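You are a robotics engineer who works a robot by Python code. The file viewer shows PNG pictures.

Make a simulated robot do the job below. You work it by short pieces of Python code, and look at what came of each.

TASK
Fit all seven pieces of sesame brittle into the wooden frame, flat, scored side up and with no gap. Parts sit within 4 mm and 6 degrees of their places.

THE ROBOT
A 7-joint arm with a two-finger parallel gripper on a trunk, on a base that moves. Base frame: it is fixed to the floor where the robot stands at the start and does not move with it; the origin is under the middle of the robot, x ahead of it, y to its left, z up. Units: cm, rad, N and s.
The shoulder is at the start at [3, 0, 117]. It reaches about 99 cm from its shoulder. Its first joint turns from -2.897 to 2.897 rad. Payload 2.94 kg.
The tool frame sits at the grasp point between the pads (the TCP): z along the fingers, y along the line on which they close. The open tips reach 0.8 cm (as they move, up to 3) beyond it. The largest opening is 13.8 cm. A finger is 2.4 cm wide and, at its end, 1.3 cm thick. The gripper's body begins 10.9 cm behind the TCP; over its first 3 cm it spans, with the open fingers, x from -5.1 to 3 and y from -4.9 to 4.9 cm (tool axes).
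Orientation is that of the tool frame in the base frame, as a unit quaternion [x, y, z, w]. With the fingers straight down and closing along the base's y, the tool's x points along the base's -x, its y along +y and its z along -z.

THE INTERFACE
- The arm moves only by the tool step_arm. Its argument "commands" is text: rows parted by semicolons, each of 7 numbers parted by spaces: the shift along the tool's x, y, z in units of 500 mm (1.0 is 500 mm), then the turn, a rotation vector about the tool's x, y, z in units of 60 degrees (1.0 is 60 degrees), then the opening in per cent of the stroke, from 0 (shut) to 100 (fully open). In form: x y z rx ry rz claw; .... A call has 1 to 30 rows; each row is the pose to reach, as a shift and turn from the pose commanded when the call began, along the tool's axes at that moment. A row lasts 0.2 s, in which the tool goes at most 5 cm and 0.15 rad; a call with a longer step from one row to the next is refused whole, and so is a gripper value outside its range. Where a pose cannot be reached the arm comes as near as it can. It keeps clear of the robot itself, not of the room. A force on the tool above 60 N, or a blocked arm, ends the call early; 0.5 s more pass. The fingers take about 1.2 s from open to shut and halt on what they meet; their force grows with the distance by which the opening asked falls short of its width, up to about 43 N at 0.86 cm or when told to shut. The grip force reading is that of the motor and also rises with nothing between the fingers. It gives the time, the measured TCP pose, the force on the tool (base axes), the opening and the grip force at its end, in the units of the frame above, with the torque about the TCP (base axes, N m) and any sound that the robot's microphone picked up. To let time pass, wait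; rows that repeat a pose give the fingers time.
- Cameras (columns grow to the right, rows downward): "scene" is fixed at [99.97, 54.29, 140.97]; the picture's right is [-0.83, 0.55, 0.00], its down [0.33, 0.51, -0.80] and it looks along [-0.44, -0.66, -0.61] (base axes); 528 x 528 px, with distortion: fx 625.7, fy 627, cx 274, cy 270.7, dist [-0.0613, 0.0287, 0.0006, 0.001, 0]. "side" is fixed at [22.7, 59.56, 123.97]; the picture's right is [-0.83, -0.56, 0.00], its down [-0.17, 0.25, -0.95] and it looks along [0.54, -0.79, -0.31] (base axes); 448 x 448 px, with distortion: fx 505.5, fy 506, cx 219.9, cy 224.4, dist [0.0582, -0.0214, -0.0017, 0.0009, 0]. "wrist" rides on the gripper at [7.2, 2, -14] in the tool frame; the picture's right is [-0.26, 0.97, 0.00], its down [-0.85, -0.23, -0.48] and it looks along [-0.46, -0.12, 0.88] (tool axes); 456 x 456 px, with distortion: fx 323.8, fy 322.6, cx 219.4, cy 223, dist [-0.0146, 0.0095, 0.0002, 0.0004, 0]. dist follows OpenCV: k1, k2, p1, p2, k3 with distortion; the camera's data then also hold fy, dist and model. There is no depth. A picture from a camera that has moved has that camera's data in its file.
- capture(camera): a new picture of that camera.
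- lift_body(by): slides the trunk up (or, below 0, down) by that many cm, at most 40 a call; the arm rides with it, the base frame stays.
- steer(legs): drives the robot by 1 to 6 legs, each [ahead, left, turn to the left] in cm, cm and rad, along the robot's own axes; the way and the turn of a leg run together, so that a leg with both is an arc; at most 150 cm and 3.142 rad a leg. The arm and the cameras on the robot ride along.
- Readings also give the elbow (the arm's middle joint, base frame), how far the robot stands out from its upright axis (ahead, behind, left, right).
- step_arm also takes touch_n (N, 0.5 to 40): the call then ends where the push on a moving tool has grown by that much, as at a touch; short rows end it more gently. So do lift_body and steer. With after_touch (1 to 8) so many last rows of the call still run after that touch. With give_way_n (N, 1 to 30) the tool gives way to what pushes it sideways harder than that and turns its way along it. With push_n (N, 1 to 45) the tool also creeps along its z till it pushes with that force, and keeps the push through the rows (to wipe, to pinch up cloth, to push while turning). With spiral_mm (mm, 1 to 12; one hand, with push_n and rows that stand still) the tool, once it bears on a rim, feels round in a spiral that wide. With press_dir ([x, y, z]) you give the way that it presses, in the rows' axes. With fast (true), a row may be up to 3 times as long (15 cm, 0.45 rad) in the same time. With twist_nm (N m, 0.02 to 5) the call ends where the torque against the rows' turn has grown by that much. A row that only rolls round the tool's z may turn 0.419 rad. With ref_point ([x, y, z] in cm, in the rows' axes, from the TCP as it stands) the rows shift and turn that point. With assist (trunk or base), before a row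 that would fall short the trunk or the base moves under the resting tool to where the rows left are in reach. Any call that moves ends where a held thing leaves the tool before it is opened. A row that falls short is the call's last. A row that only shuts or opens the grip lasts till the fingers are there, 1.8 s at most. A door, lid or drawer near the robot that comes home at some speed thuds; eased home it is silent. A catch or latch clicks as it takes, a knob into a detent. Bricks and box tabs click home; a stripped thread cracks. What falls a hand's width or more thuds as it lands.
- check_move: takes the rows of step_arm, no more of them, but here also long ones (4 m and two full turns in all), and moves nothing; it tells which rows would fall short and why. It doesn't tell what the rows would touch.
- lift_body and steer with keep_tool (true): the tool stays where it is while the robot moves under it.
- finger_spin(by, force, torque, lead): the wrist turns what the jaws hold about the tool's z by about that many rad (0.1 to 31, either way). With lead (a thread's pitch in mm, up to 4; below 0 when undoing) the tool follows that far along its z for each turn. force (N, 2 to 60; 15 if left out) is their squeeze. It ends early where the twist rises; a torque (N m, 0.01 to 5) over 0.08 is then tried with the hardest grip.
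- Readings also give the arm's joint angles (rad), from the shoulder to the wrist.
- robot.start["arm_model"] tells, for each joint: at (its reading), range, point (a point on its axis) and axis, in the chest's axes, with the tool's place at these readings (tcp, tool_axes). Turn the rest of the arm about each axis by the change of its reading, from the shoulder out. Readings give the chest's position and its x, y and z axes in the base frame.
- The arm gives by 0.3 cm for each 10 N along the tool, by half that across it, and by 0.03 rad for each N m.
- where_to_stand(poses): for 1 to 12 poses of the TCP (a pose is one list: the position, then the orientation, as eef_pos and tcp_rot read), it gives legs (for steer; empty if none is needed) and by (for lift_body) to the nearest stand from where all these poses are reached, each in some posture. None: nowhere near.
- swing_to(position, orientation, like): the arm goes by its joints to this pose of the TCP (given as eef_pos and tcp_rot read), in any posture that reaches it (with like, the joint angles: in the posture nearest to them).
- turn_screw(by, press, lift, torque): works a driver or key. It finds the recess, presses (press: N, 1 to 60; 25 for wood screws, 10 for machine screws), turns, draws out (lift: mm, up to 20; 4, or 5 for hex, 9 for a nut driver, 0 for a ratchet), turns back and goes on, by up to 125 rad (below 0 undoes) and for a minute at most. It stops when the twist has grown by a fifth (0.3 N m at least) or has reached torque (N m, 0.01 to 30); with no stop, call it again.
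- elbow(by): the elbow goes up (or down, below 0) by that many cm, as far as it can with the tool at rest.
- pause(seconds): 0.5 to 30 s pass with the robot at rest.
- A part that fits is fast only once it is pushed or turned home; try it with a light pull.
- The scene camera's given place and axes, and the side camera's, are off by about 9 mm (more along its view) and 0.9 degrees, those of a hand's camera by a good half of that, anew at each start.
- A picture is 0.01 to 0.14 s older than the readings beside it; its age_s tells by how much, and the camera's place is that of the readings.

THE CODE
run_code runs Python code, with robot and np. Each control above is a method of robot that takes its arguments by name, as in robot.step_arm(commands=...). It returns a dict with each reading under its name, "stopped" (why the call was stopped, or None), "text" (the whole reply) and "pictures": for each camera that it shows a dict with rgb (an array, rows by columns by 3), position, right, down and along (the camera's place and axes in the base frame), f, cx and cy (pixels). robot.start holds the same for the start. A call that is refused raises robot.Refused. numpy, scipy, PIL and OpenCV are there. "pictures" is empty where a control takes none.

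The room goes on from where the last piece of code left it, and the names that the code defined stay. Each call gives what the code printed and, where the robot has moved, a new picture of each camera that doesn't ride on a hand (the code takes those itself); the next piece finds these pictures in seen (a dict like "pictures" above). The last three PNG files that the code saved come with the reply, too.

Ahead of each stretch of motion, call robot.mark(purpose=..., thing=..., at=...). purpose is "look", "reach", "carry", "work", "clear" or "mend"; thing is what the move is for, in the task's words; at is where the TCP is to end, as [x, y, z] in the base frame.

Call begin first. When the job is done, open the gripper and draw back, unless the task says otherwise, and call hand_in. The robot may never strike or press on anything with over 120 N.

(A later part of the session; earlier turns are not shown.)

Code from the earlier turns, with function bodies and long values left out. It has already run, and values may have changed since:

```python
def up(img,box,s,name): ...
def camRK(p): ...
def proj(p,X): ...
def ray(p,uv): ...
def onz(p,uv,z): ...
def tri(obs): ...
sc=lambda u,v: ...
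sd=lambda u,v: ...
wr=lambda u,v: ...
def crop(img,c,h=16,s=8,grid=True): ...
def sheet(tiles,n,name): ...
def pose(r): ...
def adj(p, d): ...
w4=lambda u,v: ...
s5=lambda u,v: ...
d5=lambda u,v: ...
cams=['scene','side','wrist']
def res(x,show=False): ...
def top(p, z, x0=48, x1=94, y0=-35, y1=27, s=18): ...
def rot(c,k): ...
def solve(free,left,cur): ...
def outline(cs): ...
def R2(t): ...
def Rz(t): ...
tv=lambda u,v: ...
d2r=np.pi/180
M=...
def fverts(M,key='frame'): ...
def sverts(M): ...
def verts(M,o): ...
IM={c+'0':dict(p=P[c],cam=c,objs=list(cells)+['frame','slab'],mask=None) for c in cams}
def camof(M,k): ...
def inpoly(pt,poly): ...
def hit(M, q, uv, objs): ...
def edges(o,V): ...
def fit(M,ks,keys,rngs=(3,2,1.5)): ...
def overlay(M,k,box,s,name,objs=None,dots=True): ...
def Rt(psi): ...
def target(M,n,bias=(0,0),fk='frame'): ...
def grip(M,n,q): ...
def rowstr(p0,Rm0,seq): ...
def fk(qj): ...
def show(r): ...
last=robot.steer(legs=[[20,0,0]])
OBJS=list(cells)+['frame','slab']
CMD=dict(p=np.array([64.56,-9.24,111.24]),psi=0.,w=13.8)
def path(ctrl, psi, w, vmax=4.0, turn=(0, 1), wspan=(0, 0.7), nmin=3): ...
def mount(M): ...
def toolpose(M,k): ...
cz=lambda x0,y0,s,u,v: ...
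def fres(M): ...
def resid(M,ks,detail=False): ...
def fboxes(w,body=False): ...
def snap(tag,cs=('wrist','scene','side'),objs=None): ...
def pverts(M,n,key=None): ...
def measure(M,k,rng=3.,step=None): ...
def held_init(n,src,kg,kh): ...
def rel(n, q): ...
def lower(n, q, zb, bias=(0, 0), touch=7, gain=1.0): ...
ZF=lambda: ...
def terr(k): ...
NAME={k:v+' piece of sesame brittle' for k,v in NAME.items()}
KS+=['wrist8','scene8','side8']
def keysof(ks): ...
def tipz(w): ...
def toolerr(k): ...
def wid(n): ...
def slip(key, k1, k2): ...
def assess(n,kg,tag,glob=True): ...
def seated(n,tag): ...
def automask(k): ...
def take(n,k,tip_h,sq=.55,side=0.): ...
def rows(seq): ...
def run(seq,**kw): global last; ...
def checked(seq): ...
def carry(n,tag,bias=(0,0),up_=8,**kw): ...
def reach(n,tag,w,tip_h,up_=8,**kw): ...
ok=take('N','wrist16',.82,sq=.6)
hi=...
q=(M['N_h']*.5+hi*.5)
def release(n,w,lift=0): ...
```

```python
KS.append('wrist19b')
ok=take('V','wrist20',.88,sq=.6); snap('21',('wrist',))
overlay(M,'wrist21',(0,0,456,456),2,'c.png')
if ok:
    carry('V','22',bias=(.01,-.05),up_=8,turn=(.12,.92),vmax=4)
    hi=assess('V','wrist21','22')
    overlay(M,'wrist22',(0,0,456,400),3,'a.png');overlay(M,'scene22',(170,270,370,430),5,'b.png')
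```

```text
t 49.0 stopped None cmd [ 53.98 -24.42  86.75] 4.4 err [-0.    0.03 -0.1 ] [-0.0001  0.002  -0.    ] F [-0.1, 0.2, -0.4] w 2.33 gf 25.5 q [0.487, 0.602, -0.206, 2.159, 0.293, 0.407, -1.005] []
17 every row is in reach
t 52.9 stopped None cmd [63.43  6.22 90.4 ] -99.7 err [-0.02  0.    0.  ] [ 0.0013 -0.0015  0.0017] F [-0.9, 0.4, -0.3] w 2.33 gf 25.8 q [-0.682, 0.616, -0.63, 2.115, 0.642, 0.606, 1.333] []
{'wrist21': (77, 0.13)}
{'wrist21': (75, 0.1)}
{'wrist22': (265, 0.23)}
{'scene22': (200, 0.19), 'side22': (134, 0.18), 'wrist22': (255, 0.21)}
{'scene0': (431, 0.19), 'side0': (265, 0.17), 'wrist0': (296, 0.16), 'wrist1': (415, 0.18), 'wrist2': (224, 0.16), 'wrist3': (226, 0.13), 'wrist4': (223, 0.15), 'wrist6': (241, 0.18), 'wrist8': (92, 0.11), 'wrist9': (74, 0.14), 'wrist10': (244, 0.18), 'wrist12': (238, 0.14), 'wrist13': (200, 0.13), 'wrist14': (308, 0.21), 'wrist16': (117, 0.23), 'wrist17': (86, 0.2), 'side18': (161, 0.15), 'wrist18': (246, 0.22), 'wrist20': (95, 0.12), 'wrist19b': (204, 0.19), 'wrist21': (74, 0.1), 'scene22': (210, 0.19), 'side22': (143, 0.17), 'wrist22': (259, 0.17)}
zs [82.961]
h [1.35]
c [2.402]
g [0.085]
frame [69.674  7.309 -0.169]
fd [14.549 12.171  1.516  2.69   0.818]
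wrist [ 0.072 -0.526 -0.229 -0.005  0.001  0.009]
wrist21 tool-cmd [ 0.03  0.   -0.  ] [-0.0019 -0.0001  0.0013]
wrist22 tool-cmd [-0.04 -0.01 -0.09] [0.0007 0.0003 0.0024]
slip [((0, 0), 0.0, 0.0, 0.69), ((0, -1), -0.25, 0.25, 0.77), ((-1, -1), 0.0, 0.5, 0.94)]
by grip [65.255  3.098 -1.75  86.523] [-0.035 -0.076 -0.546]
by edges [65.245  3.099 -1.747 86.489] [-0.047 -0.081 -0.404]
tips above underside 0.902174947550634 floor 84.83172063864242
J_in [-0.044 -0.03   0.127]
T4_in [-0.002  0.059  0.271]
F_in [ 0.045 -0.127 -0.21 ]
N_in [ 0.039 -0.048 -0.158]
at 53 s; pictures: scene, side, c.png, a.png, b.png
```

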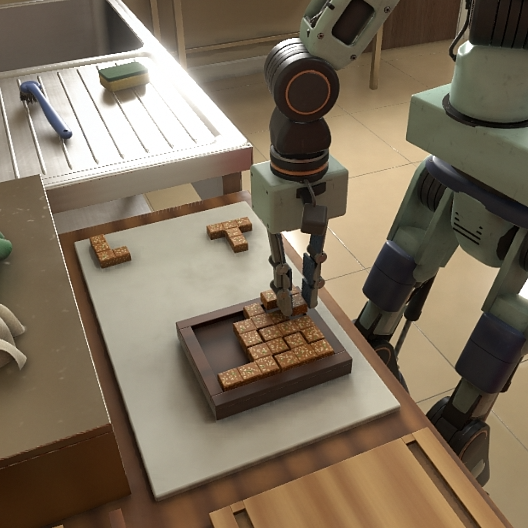

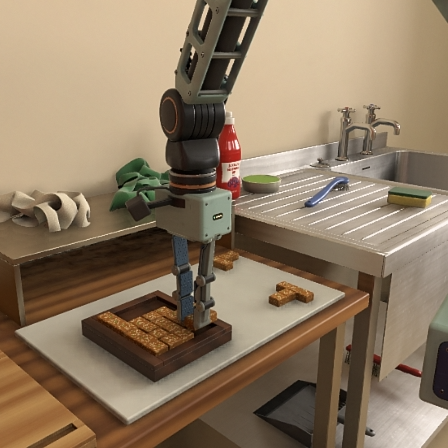

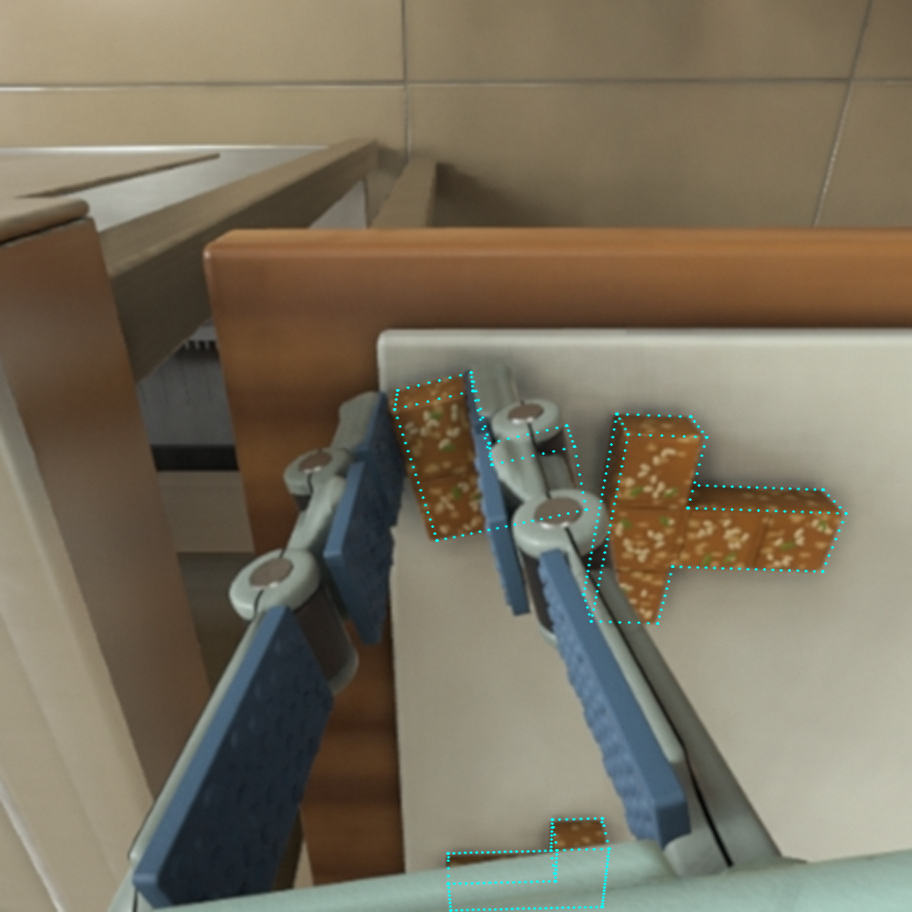

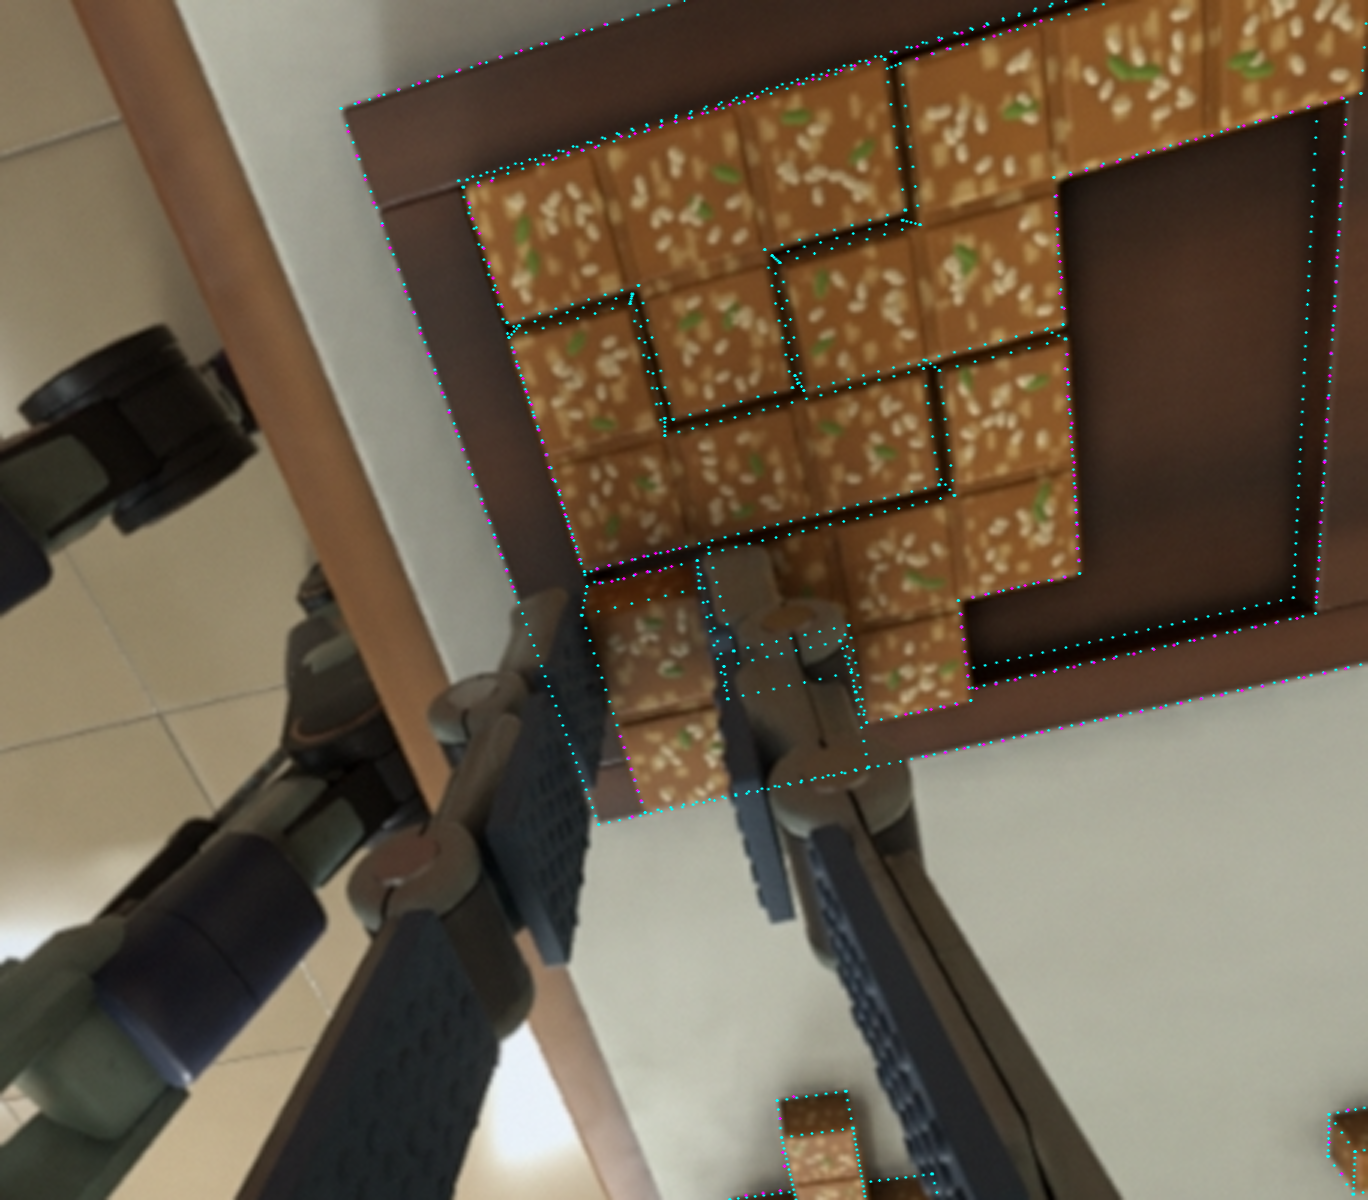

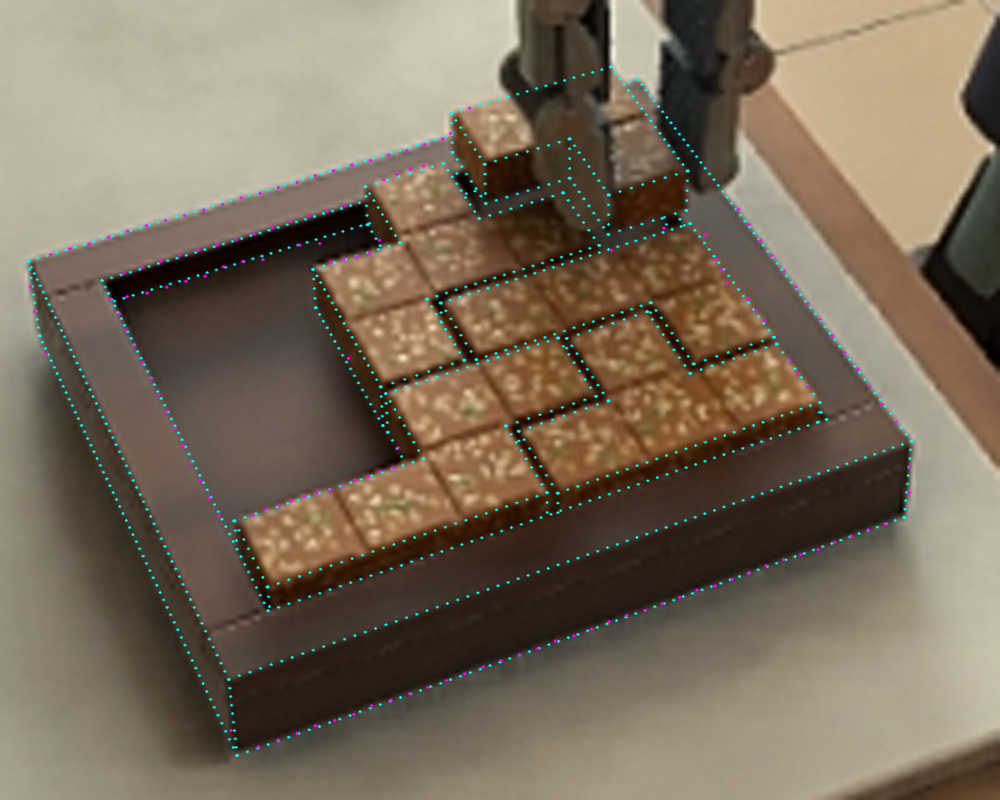

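```python
q=(M['V_h']*.5+hi*.5); q[3]=hi[3]
lower('V',q,ZF()+.54,bias=(.02,-.055),gain=.8,touch=5)
DROP=.63
seated('V','23'); print(slip('V_g','wrist21','wrist23'), last['torque'])
s_=held_init('V','V_g','wrist21','wrist23'); print(rel('V',s_),s_[3]-ZF())
```

```text
shift [ 0.038  0.007 -1.152] turn 0.38
t 54.8 stopped stopped in row 5: the force on the tool changed by as much as was asked; the commanded pose now lies on the row's line, as far along as the tool got cmd [63.46  6.22 89.24] -99.3 err [ 0.04 -0.01  0.15] [ 0.0013 -0.0015 -0.0037] F [-0.1, 0.9, -0.7] w 2.33 gf 25.6 q [-0.665, 0.637, -0.607, 2.112, 0.661, 0.588, 1.316] []
{'wrist23': (240, 0.24)}
{'scene23': (201, 0.18), 'side23': (142, 0.17), 'wrist23': (242, 0.2)}
[ 0.095 -0.125 -0.847] above floor 0.7565284373839773
wrist23 tool-cmd [ 0.05 -0.04  0.16] [ 0.0004  0.0007 -0.0027]
[((0, 0), 0.0, 0.25, 0.71), ((0, -1), -0.25, 0.25, 0.76), ((-1, -1), 0.0, 0.5, 0.93)] [0.01, -0.04, -0.01]
[ 0.09514597 -0.07680482 -0.4572997 ] 0.7900245045865972
at 55 s; pictures: scene, side, a.png, b.png
```

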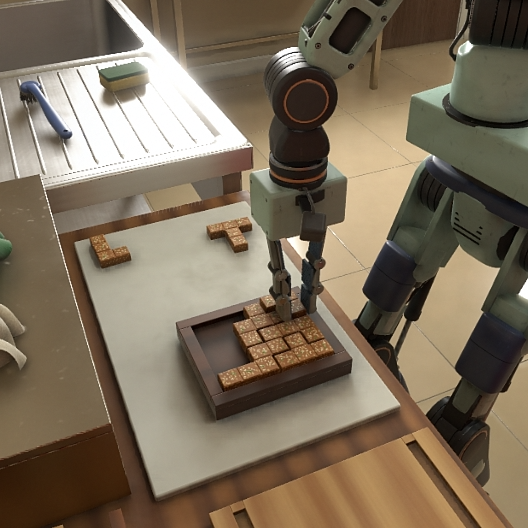

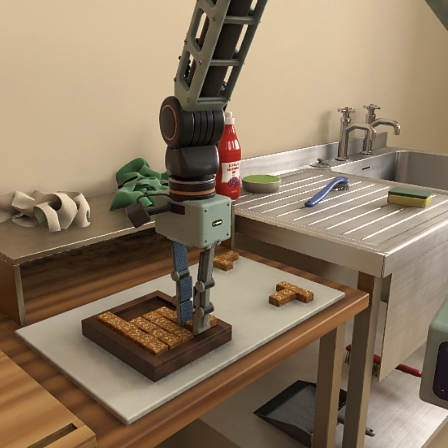

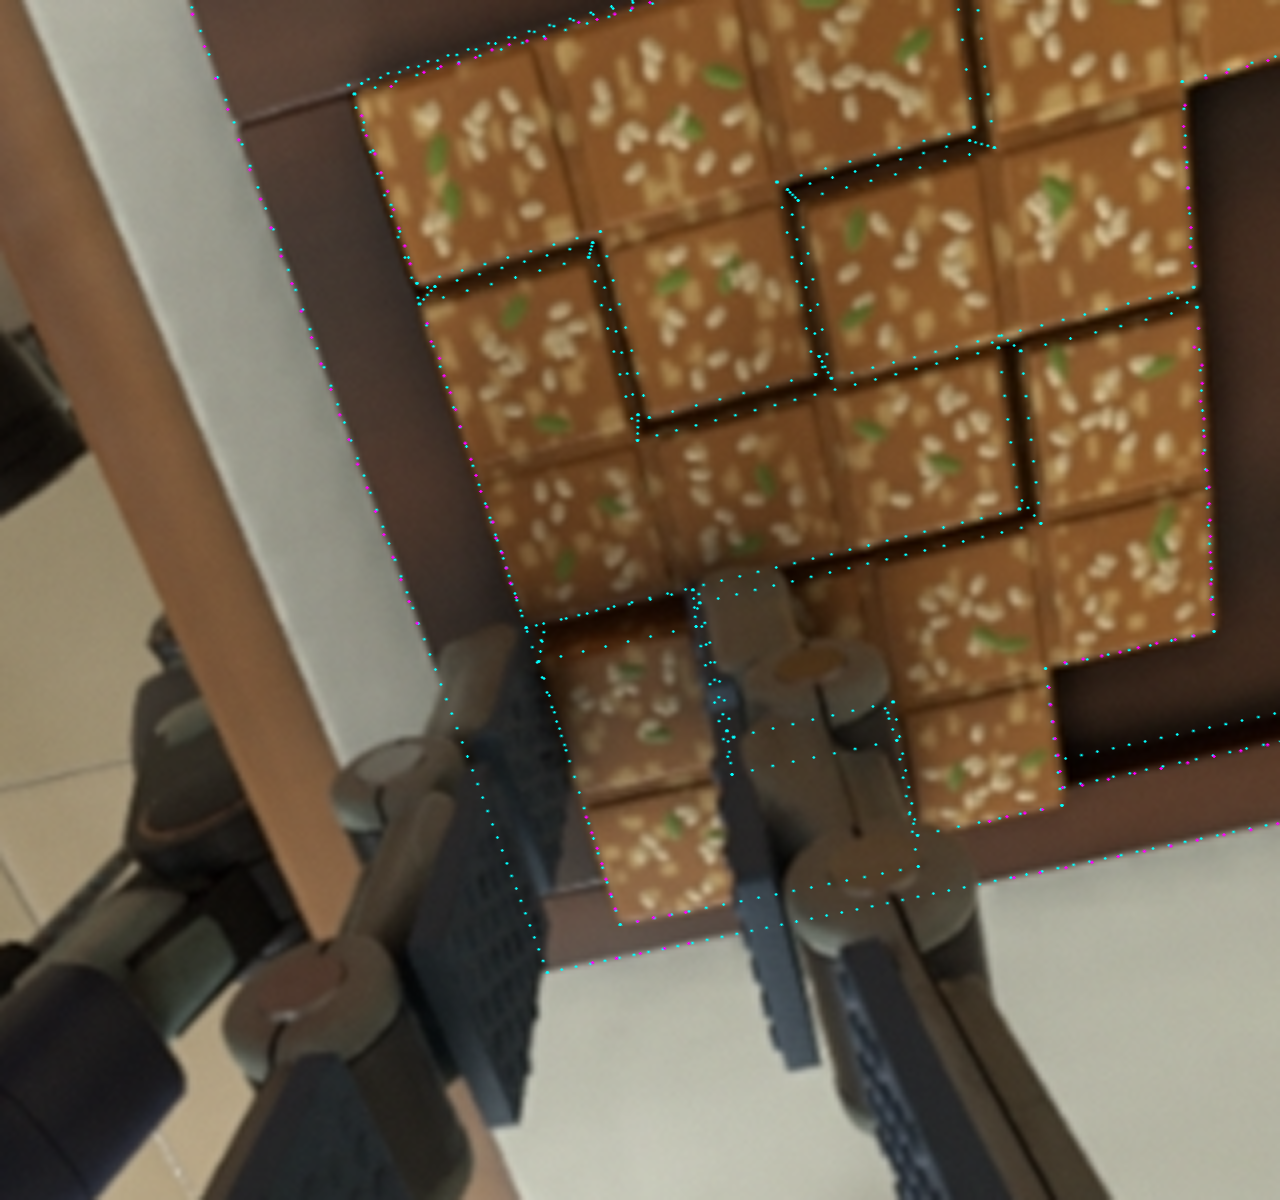

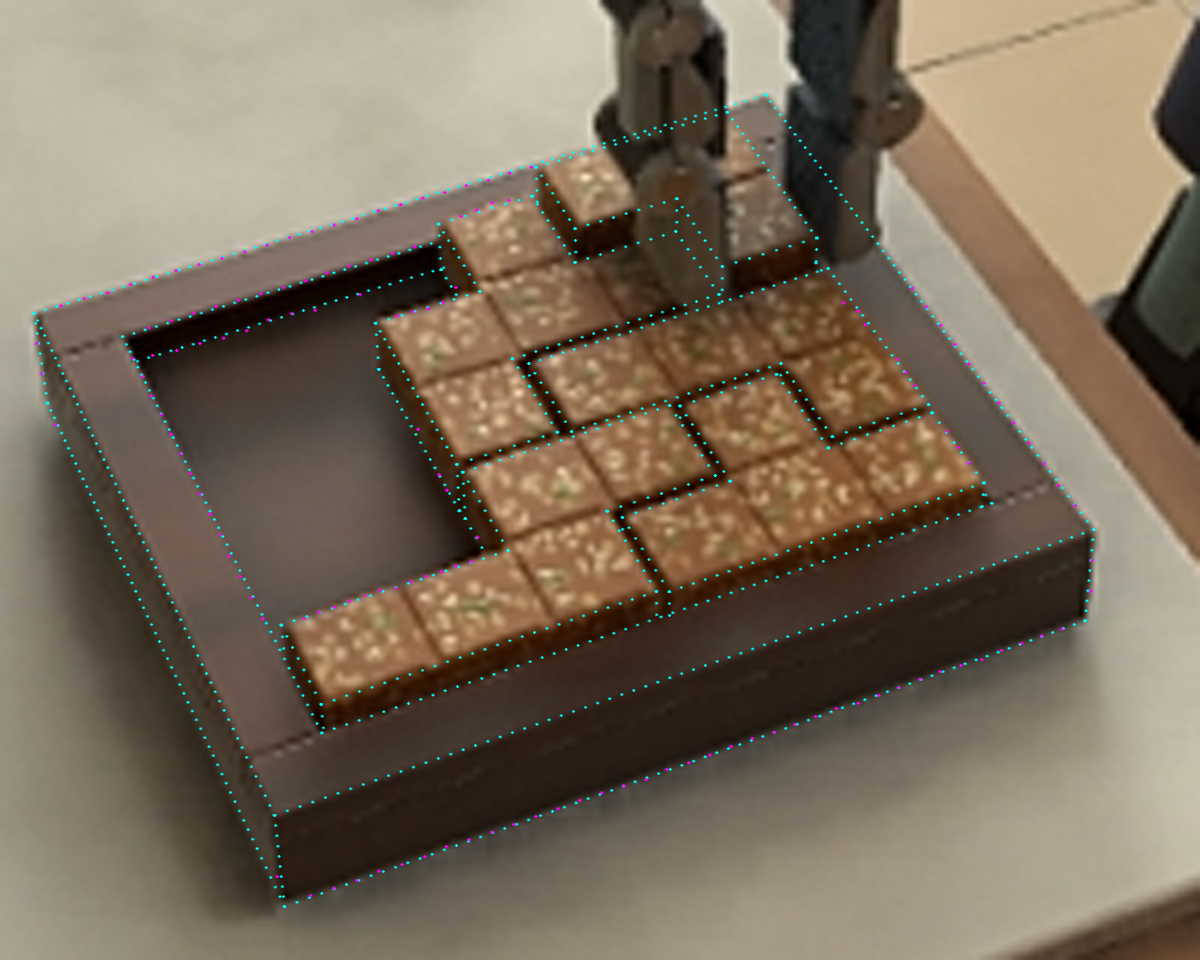

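```python
CMD['p'][2]=89.39
robot.mark(purpose='carry',thing=NAME['V'],at=[63.42,6.32,89.2])
d=np.r_[R2(M['frame'][2])@[-.05,.09],0]; c0=CMD['p'].copy(); ps=CMD['psi']+.4*d2r; w=CMD['w']
run([(c0+d,ps,w),(c0+d+[0,0,-.05],ps,w),(c0+d+[0,0,-.19],ps,w)],touch_n=6)
seated('V','24'); print(slip('V_g','wrist21','wrist24'), last['torque'])
s_=held_init('V','V_g','wrist21','wrist24'); print(rel('V',s_),s_[3]-ZF())
```

```text
t 55.6 stopped None cmd [63.43  6.32 89.2 ] -98.9 err [-0.01 -0.14  0.17] [-0.0004 -0.0056 -0.0022] F [1.2, -1.8, 4.7] w 2.33 gf 25.5 q [-0.665, 0.634, -0.604, 2.119, 0.663, 0.576, 1.309] []
{'wrist24': (242, 0.25)}
{'scene24': (201, 0.19), 'side24': (143, 0.17), 'wrist24': (238, 0.19)}
[-0.013 -0.148 -0.237] above floor 0.6554107830383771
wrist24 tool-cmd [-0.03 -0.09  0.19] [-0.0005 -0.0044 -0.001 ]
[((0, 0), 0.0, 0.25, 0.72), ((0, -1), -0.25, 0.25, 0.76), ((-1, -1), 0.0, 0.5, 0.93)] [-0.06, -0.16, 0.06]
[ 0.00823561 -0.04245319  0.03836764] 0.7755189648481746
at 56 s; pictures: scene, side, a.png, b.png
```

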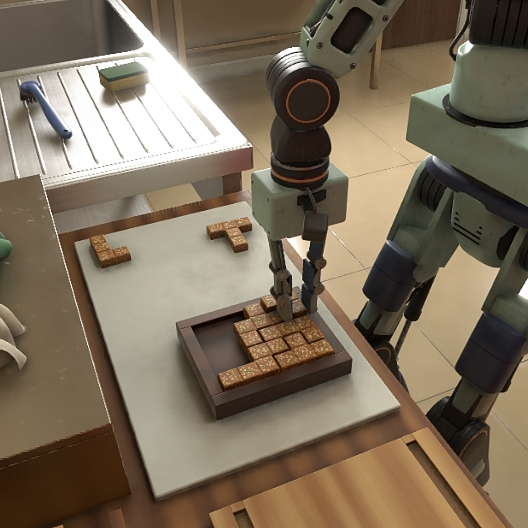

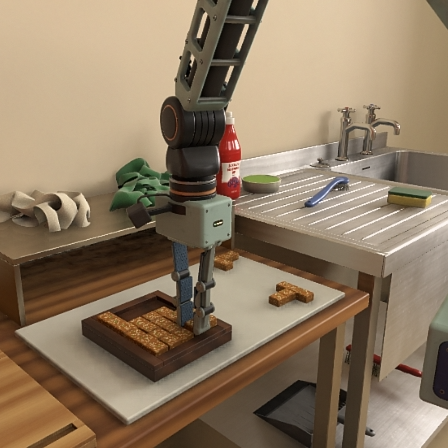

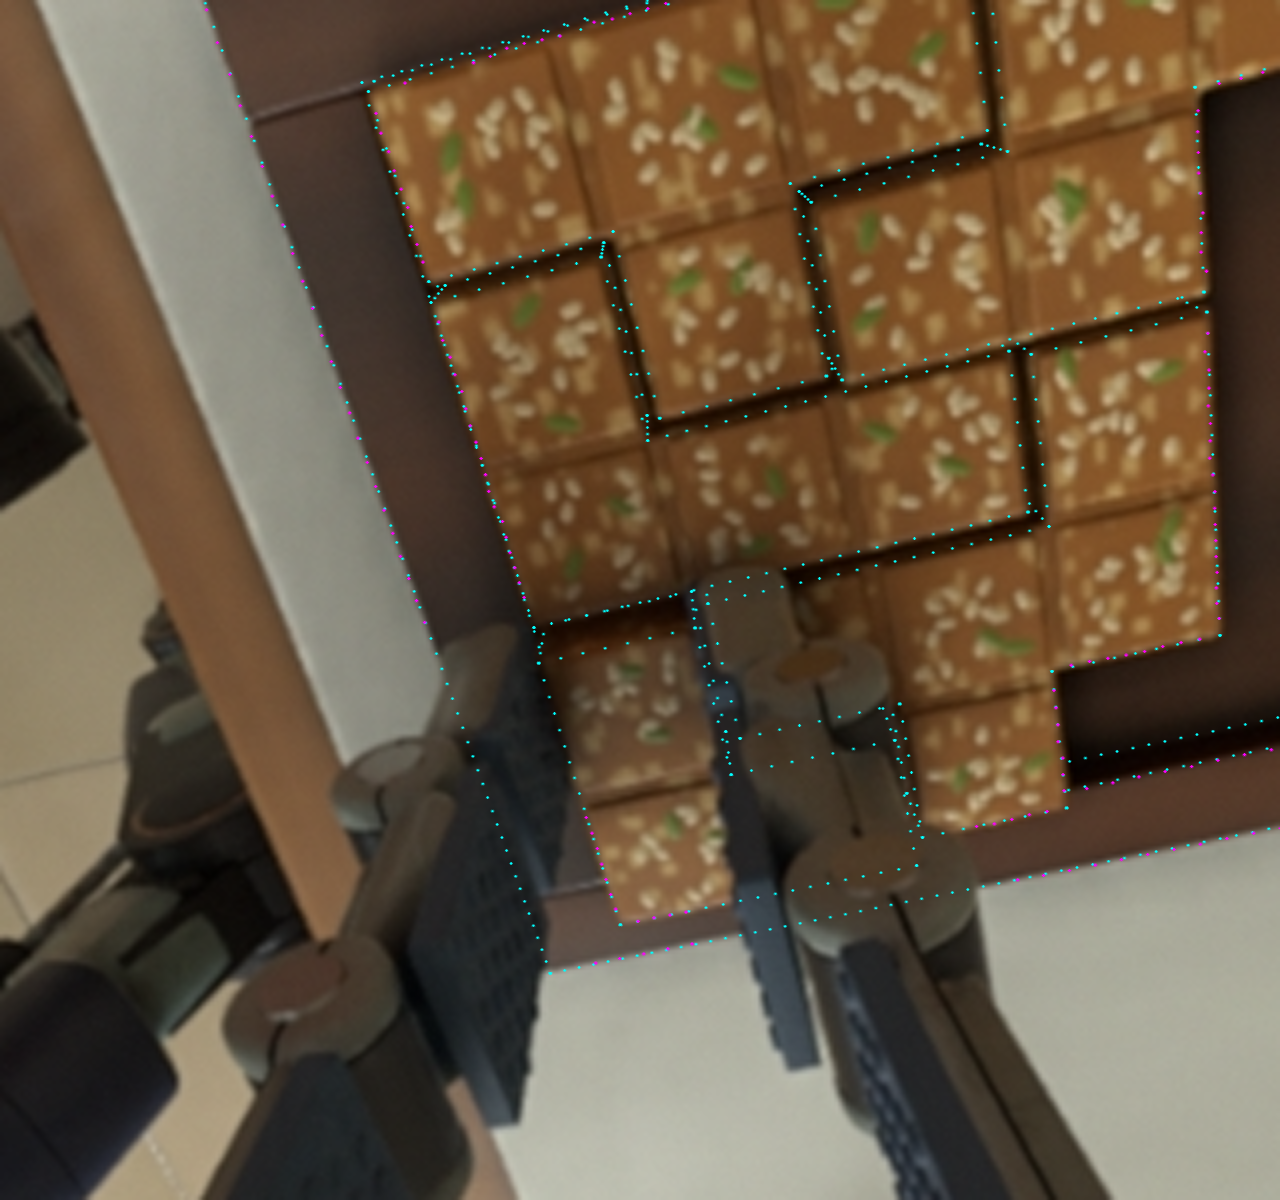

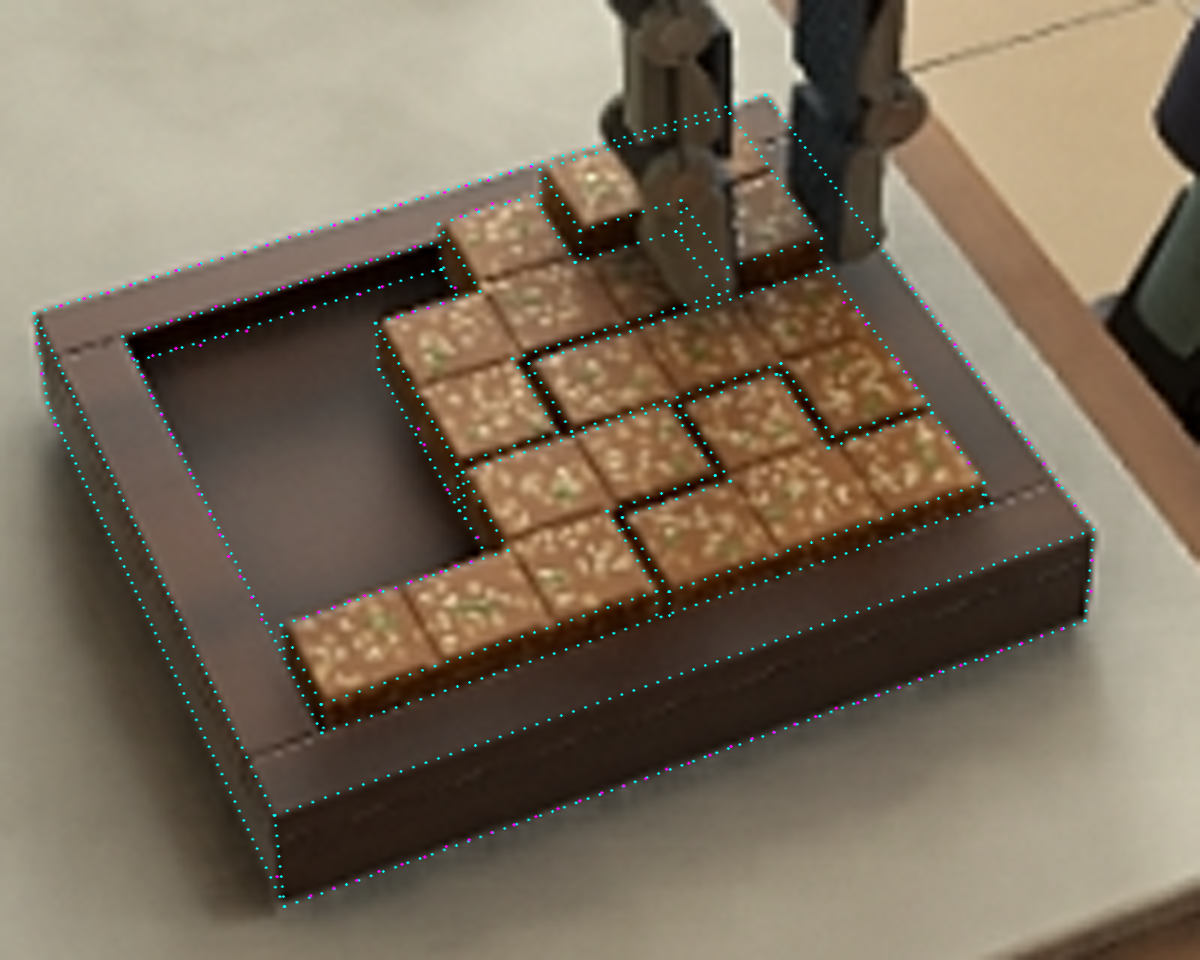

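```python
M['V_s']=s_.copy()
robot.mark(purpose='clear',thing=NAME['V'],at=(CMD['p']+[0,0,3]).round(2).tolist())
g=CMD['p']+[0,-.02,.22]
run([(g,CMD['psi'],CMD['w']),(g,CMD['psi'],3.0)])
OBJS.append('V_in'); M['V_in']=s_[:3].copy()
snap('25')
fit(M,['wrist25'],['n_wrist25'],(4,2)); terr('wrist25')
overlay(M,'wrist25',(60,40,380,340),4,'a.png');overlay(M,'scene25',(170,270,370,430),6,'b.png'); up(IM['side25']['p']['rgb'],(70,270,250,390),6,'c.png')
```

```text
t 56.7 stopped None cmd [63.43  6.3  89.42] -98.9 err [-0.04 -0.1  -0.01] [-0.0033 -0.0054 -0.0022] F [0.0, 0.7, 1.5] w 3.02 gf 0.1 q [-0.667, 0.63, -0.606, 2.121, 0.66, 0.578, 1.311] []
{'wrist25': (243, 0.33)}
wrist25 tool-cmd [-0.07 -0.04  0.02] [-0.0014 -0.004  -0.0013]
at 57 s; pictures: scene, side, a.png, b.png, c.png
```

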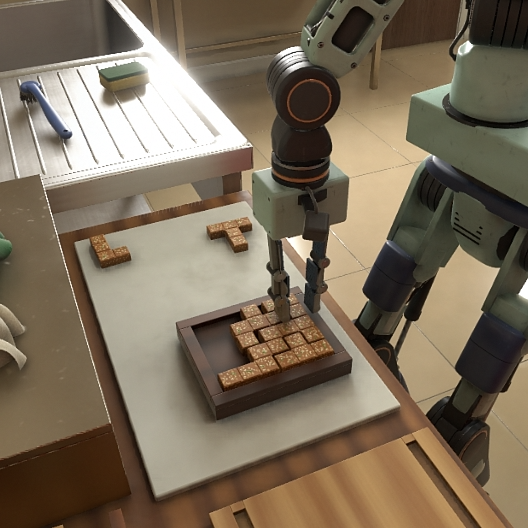

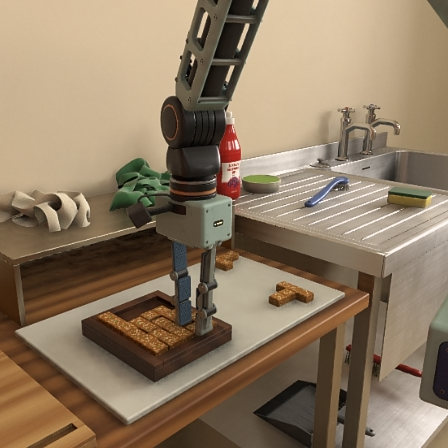

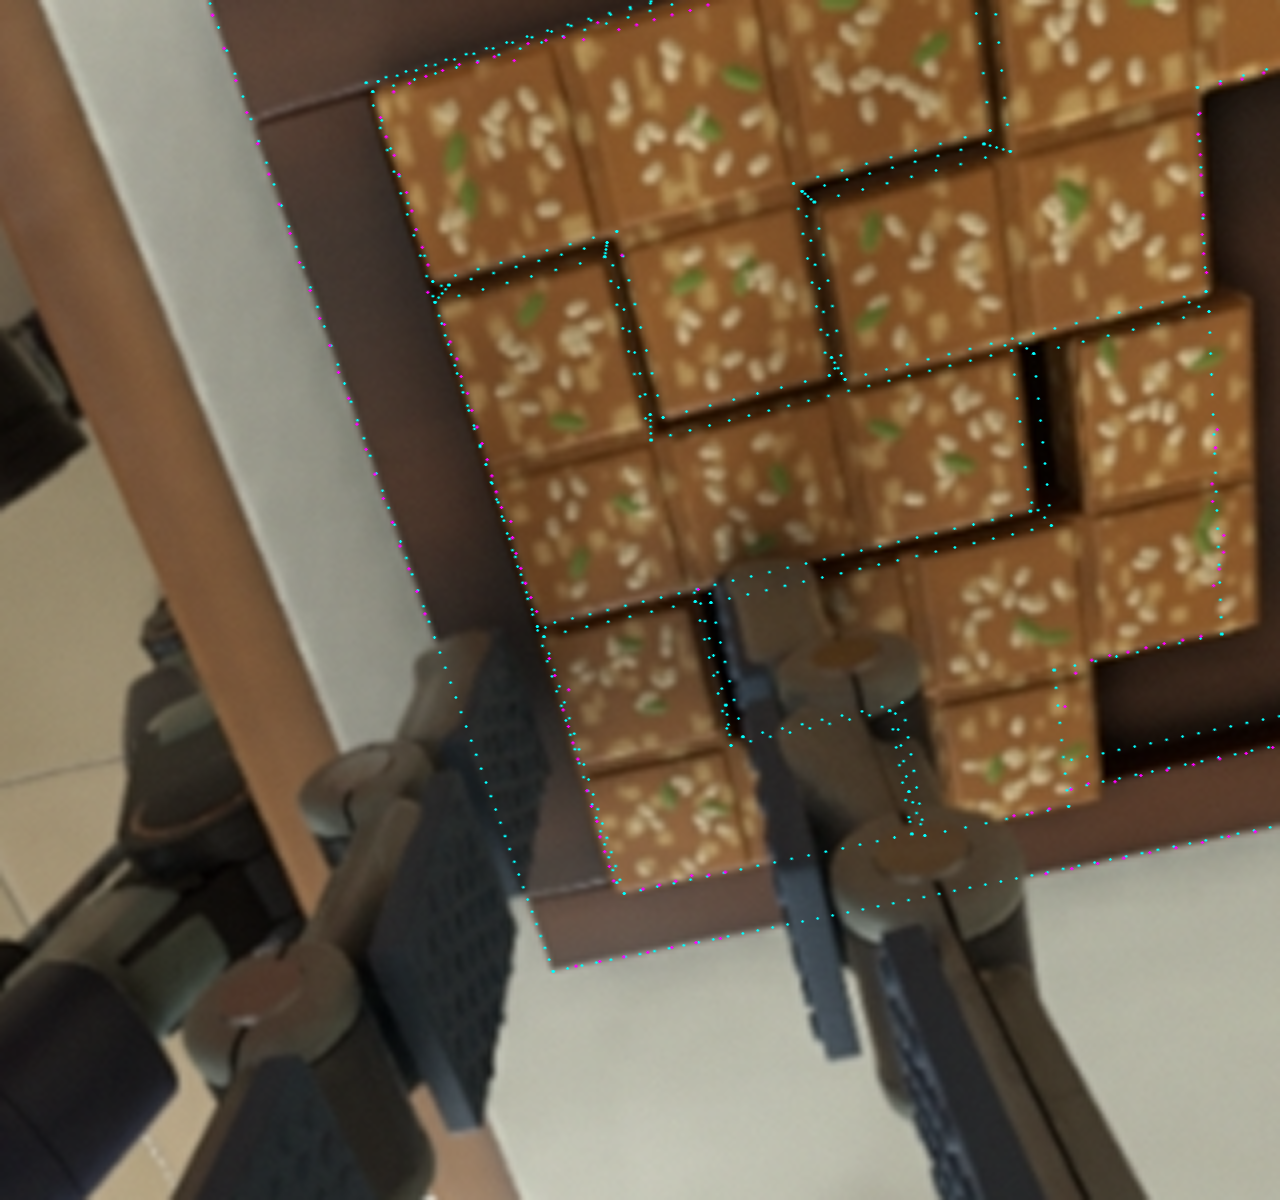

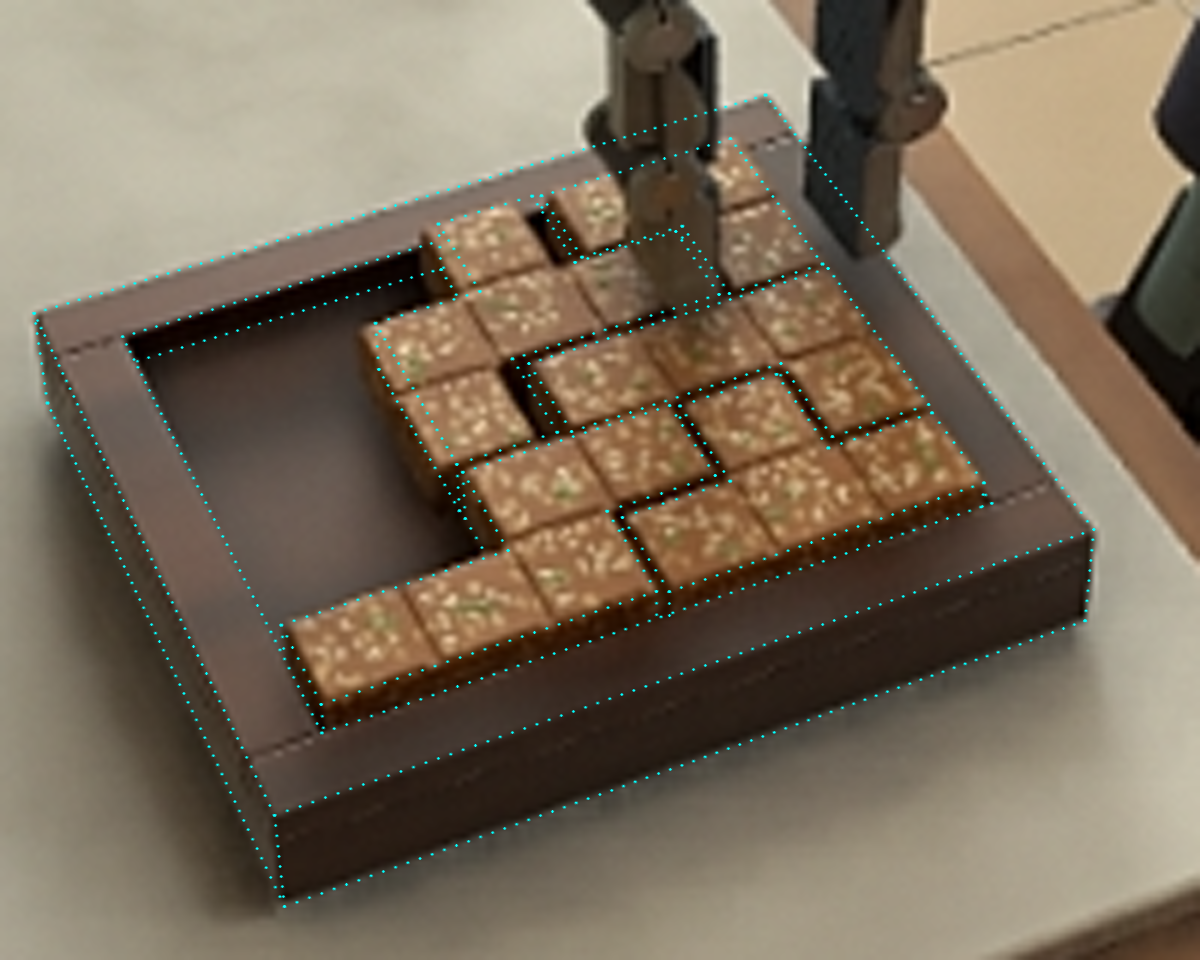

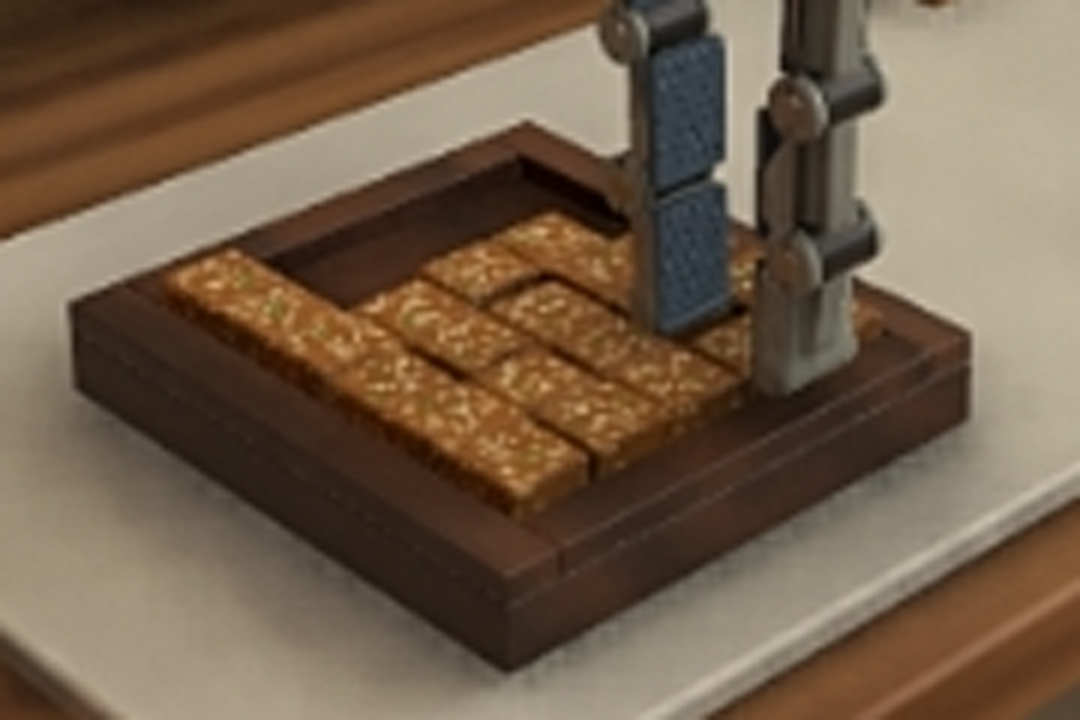

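```python
M['F_2_in']=M['F_in']+np.r_[R2(M['frame'][2])@[.42,0],0]
OBJS[OBJS.index('F_in')]='F_2_in'
for c in cams: IM[c+'25']['objs']=list(OBJS)
fit(M,['wrist25'],['n_wrist25','F_2_in'],(4,2,1.5)); rF=rel('F',M['F_2_in']); print(rF)
if .3<rF[0]<.65:
    d=np.r_[R2(M['frame'][2])@[-(rF[0]+.02),0],0]; c0=CMD['p']+[0,0,-.06]; ps=CMD['psi']; w=CMD['w']
    robot.mark(purpose='mend',thing=NAME['F'],at=(c0+d).round(2).tolist())
    run([(c0+d*f,ps,w) for f in (.15,.5,.85,1)])
    M['F_3_in']=M['F_in'].copy(); OBJS[OBJS.index('F_2_in')]='F_3_in'
    snap('26')
    fit(M,['wrist26'],['n_wrist26'],(4,2));fit(M,['wrist26'],['n_wrist26','F_3_in'],(4,2,1.5)); terr('wrist26'); print(rel('F',M['F_3_in']))
    overlay(M,'wrist26',(60,40,400,340),4,'a.png');overlay(M,'scene26',(170,270,370,430),6,'b.png')
```

```text
{'wrist25': (260, 0.22)}
[ 0.52982074 -0.09599316 -0.11193649]
t 57.8 stopped None cmd [62.89  6.39 89.36] -98.9 err [-0.01 -0.13  0.06] [ 0.0022 -0.0087 -0.0035] F [0.9, 0.3, 2.6] w 3.02 gf 0.5 q [-0.674, 0.621, -0.604, 2.14, 0.663, 0.564, 1.309] []
{'wrist26': (197, 0.29)}
{'wrist26': (250, 0.2)}
wrist26 tool-cmd [ 0.04 -0.07  0.07] [-0.001  -0.0068 -0.0004]
[ 0.11635541 -0.09328531 -0.05654848]
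at 58 s; pictures: scene, side, a.png, b.png
```

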